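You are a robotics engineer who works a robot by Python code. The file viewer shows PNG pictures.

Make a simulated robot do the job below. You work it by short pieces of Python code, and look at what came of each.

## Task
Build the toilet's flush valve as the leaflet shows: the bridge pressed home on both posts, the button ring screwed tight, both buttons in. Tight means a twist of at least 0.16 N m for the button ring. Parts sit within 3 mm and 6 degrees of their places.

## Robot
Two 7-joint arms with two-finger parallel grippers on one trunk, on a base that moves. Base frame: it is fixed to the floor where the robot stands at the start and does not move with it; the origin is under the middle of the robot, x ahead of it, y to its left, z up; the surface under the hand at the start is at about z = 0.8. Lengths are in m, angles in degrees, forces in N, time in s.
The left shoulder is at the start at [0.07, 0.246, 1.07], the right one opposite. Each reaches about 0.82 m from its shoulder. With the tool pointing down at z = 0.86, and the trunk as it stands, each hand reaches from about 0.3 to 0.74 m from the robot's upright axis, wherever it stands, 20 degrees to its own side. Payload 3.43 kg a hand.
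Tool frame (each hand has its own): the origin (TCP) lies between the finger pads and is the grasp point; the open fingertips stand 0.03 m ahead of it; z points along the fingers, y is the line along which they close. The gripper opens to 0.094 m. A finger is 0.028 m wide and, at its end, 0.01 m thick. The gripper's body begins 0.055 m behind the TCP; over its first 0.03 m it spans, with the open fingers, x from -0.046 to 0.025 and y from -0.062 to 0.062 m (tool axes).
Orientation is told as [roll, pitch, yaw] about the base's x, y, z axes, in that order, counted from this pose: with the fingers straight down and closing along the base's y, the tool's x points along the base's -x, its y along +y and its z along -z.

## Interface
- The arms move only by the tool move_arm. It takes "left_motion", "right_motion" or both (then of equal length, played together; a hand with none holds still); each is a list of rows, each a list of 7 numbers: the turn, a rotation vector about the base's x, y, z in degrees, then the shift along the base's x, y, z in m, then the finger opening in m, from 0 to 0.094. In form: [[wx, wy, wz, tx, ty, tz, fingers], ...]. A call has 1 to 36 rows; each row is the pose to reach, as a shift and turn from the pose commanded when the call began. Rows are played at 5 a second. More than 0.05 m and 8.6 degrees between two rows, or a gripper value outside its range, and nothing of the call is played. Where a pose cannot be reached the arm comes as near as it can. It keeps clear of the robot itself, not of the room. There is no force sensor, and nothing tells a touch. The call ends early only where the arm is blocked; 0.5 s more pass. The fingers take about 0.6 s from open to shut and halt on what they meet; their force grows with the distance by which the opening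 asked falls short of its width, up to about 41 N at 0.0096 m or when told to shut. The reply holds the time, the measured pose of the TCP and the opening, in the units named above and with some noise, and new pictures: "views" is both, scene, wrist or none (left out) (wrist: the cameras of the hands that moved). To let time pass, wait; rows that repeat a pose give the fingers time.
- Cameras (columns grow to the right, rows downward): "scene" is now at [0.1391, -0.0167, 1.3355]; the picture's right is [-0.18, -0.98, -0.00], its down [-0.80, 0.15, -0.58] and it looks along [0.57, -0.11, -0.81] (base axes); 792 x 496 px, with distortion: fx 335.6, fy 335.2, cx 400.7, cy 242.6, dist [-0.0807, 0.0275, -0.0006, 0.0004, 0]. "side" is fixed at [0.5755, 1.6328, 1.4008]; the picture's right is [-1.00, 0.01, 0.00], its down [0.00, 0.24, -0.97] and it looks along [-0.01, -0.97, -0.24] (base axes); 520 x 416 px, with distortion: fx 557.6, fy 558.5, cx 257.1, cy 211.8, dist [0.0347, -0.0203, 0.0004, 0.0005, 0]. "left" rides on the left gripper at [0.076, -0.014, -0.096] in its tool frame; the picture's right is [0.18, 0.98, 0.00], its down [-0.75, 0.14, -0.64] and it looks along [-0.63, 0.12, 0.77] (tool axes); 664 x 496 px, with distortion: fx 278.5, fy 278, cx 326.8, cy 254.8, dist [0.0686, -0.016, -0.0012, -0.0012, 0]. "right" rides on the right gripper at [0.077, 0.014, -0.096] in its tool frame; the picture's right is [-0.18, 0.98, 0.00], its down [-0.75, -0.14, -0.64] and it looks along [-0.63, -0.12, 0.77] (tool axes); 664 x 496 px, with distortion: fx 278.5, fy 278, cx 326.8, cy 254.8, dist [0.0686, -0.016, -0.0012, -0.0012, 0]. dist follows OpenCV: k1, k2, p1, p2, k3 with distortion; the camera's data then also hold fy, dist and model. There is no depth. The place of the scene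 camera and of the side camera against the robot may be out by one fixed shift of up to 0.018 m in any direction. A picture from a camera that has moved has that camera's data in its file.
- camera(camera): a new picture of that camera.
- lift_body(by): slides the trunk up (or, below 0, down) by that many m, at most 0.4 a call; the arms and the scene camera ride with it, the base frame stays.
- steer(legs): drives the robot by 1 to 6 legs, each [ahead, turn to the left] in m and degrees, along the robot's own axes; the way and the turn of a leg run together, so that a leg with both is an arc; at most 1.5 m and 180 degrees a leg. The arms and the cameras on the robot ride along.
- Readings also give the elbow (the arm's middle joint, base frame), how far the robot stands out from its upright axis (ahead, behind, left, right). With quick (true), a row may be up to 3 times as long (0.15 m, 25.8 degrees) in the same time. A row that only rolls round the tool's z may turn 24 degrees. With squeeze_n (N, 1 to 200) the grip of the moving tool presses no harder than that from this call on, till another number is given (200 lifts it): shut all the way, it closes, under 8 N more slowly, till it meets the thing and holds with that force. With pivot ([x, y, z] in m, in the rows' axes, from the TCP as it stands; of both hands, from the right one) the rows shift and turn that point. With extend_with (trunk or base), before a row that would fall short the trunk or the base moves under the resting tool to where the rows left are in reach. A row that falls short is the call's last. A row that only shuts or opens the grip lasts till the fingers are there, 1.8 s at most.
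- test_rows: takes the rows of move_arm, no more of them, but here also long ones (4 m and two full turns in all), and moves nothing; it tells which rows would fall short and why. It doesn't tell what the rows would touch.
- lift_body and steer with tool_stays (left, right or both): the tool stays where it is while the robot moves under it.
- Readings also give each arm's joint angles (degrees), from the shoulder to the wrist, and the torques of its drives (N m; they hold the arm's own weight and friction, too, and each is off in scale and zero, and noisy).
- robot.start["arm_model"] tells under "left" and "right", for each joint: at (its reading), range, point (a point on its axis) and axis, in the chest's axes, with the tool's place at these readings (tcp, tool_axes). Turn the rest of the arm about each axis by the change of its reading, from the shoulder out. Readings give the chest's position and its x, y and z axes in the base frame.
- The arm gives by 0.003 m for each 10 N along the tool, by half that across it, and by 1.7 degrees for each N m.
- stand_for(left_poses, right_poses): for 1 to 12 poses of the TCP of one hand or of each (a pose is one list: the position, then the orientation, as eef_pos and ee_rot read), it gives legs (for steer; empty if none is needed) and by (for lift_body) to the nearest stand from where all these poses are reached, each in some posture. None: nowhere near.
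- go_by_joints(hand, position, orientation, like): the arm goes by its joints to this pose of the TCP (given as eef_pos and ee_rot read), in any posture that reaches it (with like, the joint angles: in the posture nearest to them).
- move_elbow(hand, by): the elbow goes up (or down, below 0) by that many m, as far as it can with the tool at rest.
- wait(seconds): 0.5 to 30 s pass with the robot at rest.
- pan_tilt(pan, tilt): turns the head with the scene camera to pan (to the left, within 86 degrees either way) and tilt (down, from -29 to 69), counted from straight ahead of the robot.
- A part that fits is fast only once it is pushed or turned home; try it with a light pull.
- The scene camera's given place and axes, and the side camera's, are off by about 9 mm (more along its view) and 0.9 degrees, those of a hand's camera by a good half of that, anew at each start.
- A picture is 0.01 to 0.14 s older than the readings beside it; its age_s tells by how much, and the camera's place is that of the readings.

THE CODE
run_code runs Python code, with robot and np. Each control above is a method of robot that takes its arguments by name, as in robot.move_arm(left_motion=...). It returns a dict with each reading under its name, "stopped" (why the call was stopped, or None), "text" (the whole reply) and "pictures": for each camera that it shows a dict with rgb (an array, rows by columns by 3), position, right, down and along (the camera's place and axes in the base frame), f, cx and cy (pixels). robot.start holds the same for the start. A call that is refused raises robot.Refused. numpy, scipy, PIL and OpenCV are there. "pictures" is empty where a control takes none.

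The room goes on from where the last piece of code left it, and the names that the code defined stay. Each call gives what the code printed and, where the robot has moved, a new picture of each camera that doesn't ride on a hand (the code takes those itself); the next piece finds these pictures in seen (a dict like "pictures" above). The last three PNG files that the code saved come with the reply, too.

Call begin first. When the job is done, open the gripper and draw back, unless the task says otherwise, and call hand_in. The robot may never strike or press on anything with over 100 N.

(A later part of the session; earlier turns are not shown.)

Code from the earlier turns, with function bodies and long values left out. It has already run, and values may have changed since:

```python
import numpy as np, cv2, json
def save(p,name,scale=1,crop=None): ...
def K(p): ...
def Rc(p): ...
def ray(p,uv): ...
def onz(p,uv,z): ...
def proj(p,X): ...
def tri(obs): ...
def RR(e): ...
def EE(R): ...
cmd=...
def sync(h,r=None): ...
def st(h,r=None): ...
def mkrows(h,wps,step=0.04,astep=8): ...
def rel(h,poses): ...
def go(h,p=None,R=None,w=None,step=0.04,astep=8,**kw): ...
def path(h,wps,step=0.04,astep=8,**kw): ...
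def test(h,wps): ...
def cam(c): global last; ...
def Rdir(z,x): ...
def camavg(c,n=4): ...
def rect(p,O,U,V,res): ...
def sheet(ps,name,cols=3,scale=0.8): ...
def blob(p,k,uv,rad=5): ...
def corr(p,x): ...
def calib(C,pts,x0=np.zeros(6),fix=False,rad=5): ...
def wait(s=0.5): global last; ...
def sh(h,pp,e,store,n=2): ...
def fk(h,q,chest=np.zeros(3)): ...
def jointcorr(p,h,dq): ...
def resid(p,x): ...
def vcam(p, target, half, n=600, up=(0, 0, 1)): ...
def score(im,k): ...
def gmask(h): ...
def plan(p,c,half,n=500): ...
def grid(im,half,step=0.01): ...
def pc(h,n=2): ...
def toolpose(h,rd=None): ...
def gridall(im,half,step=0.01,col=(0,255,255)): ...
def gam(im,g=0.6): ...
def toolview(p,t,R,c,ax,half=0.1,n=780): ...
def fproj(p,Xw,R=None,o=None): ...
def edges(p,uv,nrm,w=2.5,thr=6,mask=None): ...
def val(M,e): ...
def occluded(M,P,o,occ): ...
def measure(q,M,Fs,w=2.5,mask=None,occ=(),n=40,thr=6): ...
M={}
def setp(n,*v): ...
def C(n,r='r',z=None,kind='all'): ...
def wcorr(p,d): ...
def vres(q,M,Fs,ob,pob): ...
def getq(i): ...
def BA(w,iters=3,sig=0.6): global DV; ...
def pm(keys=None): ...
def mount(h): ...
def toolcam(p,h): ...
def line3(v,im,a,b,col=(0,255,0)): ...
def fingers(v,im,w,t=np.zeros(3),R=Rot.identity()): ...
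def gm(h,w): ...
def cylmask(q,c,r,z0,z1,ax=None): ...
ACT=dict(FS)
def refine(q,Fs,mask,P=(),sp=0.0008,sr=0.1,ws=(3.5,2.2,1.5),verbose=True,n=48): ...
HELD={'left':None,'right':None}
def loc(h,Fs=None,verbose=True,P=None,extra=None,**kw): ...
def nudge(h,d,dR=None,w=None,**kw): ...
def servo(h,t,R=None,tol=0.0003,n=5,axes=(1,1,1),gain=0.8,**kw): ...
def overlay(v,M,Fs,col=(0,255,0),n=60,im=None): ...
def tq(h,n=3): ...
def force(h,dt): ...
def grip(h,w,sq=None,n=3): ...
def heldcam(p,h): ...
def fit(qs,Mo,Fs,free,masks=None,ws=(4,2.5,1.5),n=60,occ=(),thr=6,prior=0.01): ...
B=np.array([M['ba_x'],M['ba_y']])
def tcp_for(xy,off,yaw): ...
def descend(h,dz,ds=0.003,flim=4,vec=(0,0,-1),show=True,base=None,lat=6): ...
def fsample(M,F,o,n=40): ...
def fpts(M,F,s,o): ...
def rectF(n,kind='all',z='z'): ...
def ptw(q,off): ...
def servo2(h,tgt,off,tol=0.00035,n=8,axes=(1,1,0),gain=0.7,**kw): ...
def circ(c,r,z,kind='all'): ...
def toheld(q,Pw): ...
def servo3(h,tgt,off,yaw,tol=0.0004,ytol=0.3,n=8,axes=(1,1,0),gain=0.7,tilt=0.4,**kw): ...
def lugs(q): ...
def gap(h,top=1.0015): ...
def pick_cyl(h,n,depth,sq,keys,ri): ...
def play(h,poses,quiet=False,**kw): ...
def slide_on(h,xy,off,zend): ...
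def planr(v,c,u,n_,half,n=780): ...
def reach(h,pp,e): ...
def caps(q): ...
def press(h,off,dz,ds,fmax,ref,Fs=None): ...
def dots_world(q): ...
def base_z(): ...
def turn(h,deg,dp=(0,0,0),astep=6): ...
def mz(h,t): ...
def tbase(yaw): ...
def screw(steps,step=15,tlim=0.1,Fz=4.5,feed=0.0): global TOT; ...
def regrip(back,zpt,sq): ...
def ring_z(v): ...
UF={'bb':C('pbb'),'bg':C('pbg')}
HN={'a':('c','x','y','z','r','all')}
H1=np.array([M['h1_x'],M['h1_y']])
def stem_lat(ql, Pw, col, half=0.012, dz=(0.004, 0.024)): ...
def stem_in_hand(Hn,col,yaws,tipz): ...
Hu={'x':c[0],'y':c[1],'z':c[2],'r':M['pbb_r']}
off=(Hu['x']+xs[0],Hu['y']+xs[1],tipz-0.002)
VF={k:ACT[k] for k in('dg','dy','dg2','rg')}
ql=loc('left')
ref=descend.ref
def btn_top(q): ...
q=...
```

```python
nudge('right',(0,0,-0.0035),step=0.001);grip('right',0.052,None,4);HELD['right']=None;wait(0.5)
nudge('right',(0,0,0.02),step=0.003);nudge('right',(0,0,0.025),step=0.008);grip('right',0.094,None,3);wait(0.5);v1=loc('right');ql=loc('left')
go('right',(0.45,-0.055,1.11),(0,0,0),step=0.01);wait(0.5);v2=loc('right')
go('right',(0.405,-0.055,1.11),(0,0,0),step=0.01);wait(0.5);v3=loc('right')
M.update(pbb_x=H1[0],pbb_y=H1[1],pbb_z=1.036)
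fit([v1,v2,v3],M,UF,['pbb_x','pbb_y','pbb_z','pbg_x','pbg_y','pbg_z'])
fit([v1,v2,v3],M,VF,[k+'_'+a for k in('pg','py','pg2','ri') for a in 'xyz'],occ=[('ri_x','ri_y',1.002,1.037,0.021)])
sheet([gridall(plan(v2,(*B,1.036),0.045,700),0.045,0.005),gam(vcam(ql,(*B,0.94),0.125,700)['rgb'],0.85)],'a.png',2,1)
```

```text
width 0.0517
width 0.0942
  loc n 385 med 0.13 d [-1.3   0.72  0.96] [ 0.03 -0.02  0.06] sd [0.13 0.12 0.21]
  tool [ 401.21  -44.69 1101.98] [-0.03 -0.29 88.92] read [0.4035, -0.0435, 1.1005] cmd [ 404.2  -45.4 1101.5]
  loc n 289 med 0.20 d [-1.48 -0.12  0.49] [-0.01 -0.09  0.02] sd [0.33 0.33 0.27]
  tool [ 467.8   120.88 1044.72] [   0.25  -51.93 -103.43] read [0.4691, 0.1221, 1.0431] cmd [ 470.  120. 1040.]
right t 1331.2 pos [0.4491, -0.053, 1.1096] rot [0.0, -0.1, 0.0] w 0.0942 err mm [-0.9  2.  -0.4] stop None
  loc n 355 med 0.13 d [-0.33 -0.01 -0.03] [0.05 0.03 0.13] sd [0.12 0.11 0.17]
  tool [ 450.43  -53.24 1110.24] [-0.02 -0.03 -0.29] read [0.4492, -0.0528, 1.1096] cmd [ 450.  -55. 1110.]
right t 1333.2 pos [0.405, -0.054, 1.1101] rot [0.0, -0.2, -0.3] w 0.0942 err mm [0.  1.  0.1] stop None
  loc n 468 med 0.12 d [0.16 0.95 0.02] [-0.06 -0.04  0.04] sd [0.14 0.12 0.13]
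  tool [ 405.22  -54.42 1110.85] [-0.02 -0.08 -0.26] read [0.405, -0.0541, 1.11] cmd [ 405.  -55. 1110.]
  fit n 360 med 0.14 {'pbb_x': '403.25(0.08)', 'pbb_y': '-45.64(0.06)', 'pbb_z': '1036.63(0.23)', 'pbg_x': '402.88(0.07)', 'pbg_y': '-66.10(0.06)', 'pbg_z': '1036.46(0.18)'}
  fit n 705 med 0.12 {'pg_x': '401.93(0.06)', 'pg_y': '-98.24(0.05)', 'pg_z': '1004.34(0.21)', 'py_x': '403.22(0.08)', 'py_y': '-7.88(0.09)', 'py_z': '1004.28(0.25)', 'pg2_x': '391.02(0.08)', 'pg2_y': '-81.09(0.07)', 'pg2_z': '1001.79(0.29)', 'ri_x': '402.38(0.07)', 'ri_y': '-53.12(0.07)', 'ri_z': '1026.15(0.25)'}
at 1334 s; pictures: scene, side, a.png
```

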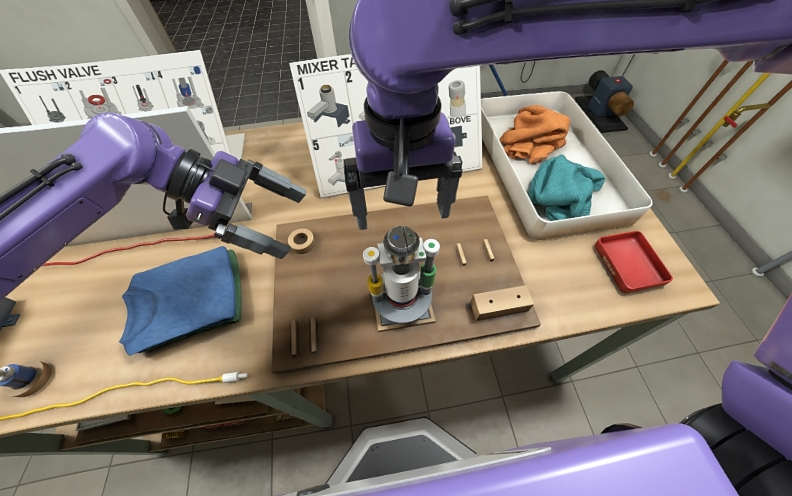

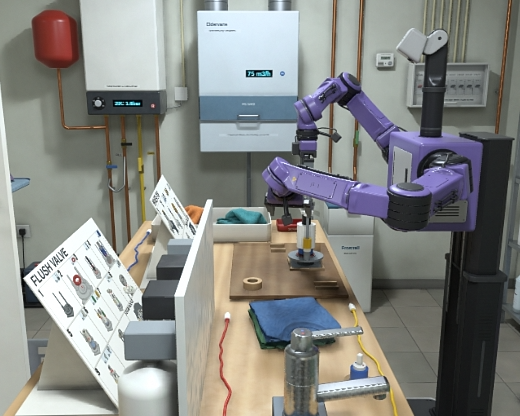

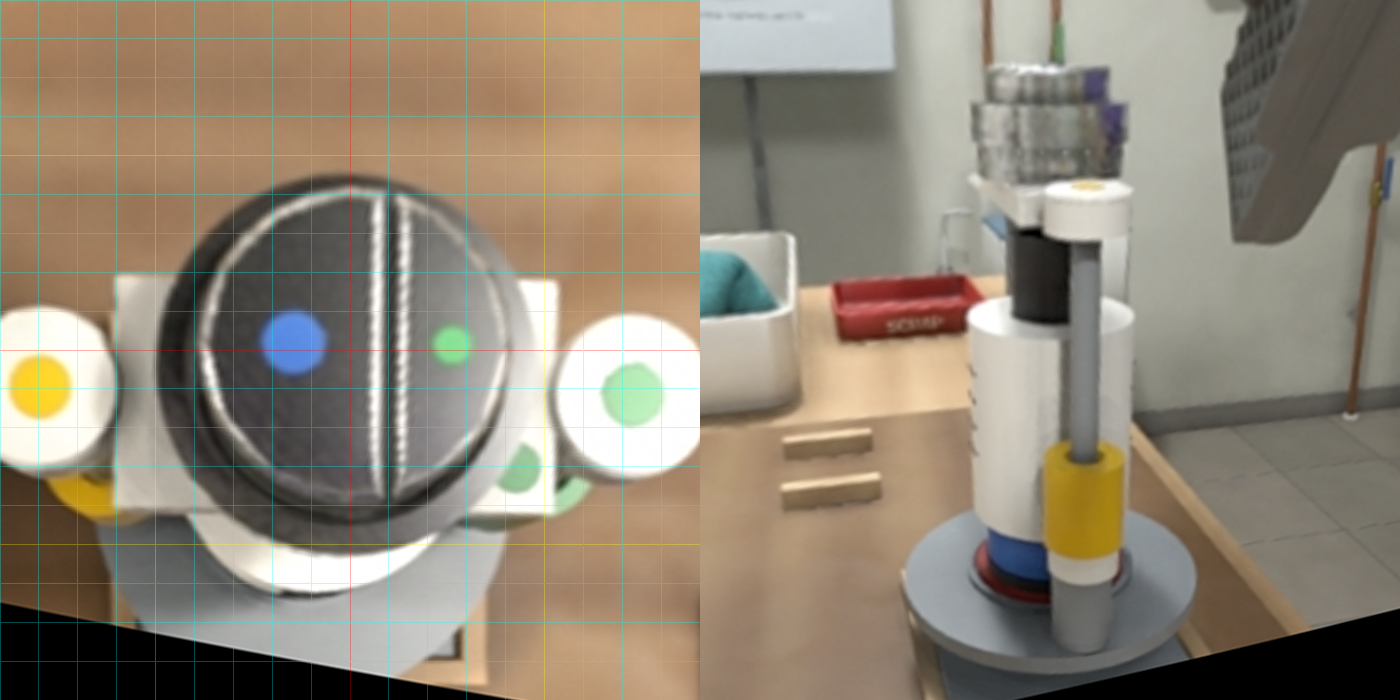

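```python
r=go('right',(0.405,-0.055,1.17),step=0.015)
r=go('right',(0.40,-0.32,1.17),(0,0,0),step=0.02)
r=go('left',(0.45,0.22,1.14),(0,-20,-70),step=0.02)
r=robot.wait(seconds=2)
print(r['text'])
```

```text
right t 1335.0 pos [0.4062, -0.0541, 1.1713] rot [0.0, -0.1, -0.2] w 0.0942 err mm [1.2 0.9 1.3] stop None
right t 1338.4 pos [0.4014, -0.3166, 1.171] rot [0.0, -0.1, -0.2] w 0.0942 err mm [1.4 3.4 1. ] stop None
left t 1340.5 pos [0.4507, 0.2235, 1.1388] rot [0.2, -20.1, -70.4] w 0.0935 err mm [ 0.7  3.5 -1.2] stop None
clock: 1342.5
left_eef_pos: [0.4503, 0.2232, 1.1388]
left_ee_rot: [0.1, -20.1, -70.5]
left_width: 0.0935
left_joint angles: [109.0, 67.1, 96.9, 112.7, -30.4, -110.0, 15.2]
left_joint torques: [12.04, -2.71, 7.14, -2.73, 0.3, 0.13, -0.02]
left_elbow: [0.1999, 0.5022, 1.1981]
right_eef_pos: [0.4014, -0.3166, 1.171]
right_ee_rot: [0.0, -0.1, -0.3]
right_width: 0.0942
right_joint angles: [155.8, 67.7, 52.1, 112.5, -12.4, -131.8, 89.0]
right_joint torques: [7.59, -7.93, 10.32, -5.27, -0.07, 0.02, -0.15]
right_elbow: [0.1422, -0.5046, 1.2643]
trunk travel left (down, up): [-0.731, 0.109]
robot x, y, heading: [0.0013, -0.0006, -0.2]
stands out: [0.514, 0.272, 0.571, 0.581]
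chest position: [0.0011, 0.0, 1.1515]
chest axes: [[1.0, 0.0, -0.0001], [0.0, 1.0, 0.0], [0.0001, 0.0, 1.0]]
head pan, tilt: [-10.0, 55.9]
at 1343 s; pictures: scene, side
```

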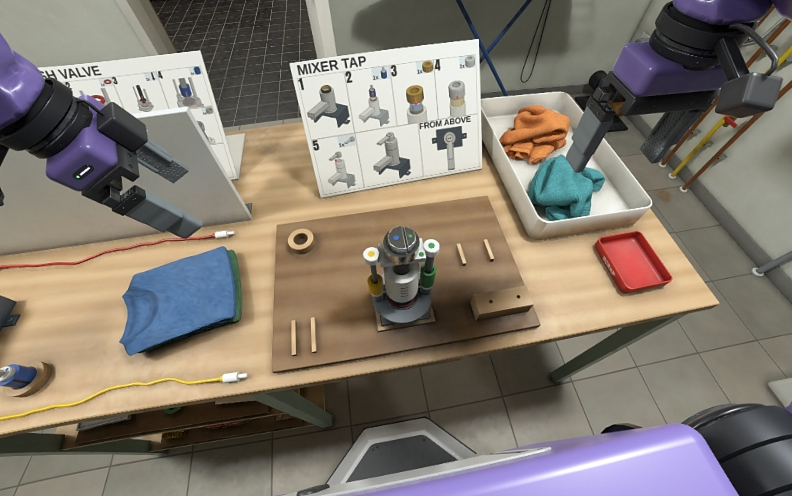

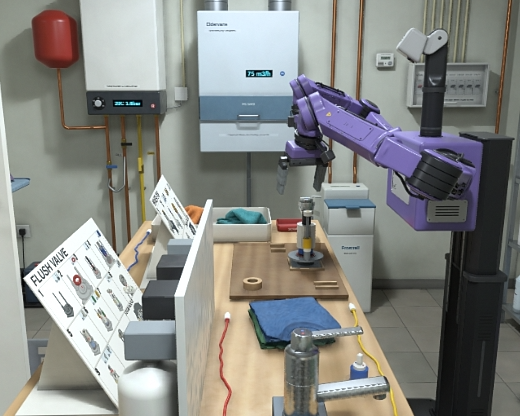

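```python
from PIL import Image
a=Image.fromarray(seen['scene']['rgb']).crop((345,210,465,345)).resize((720,810),Image.LANCZOS)
b=Image.fromarray(seen['side']['rgb']).crop((270,188,345,278)).resize((675,810),Image.LANCZOS)
im=Image.new('RGB',(1395,810)); im.paste(a,(0,0)); im.paste(b,(720,0)); im.save('final.png')
```

```text
at 1343 s; pictures: final.png
```

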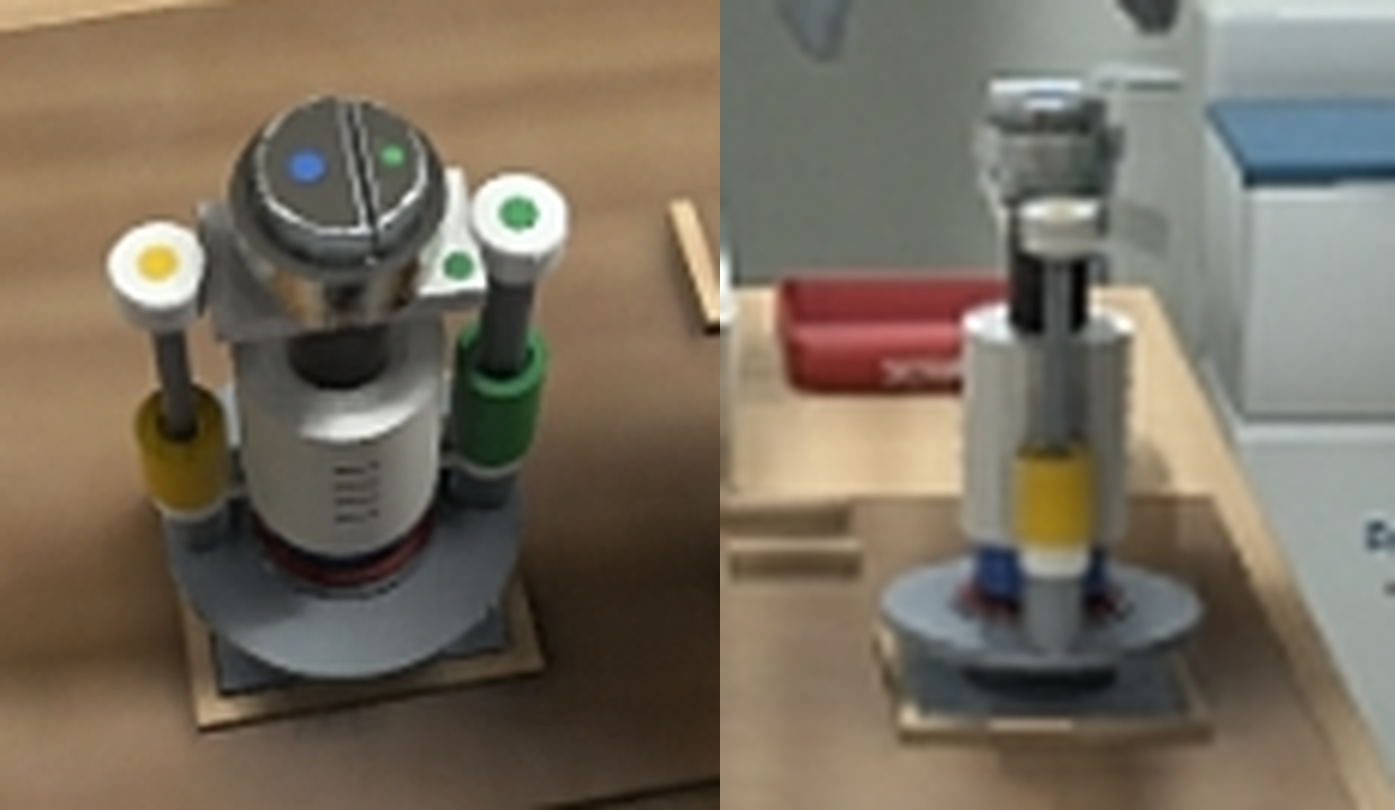

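Request:
hand_in()

```text
Handed in.
```

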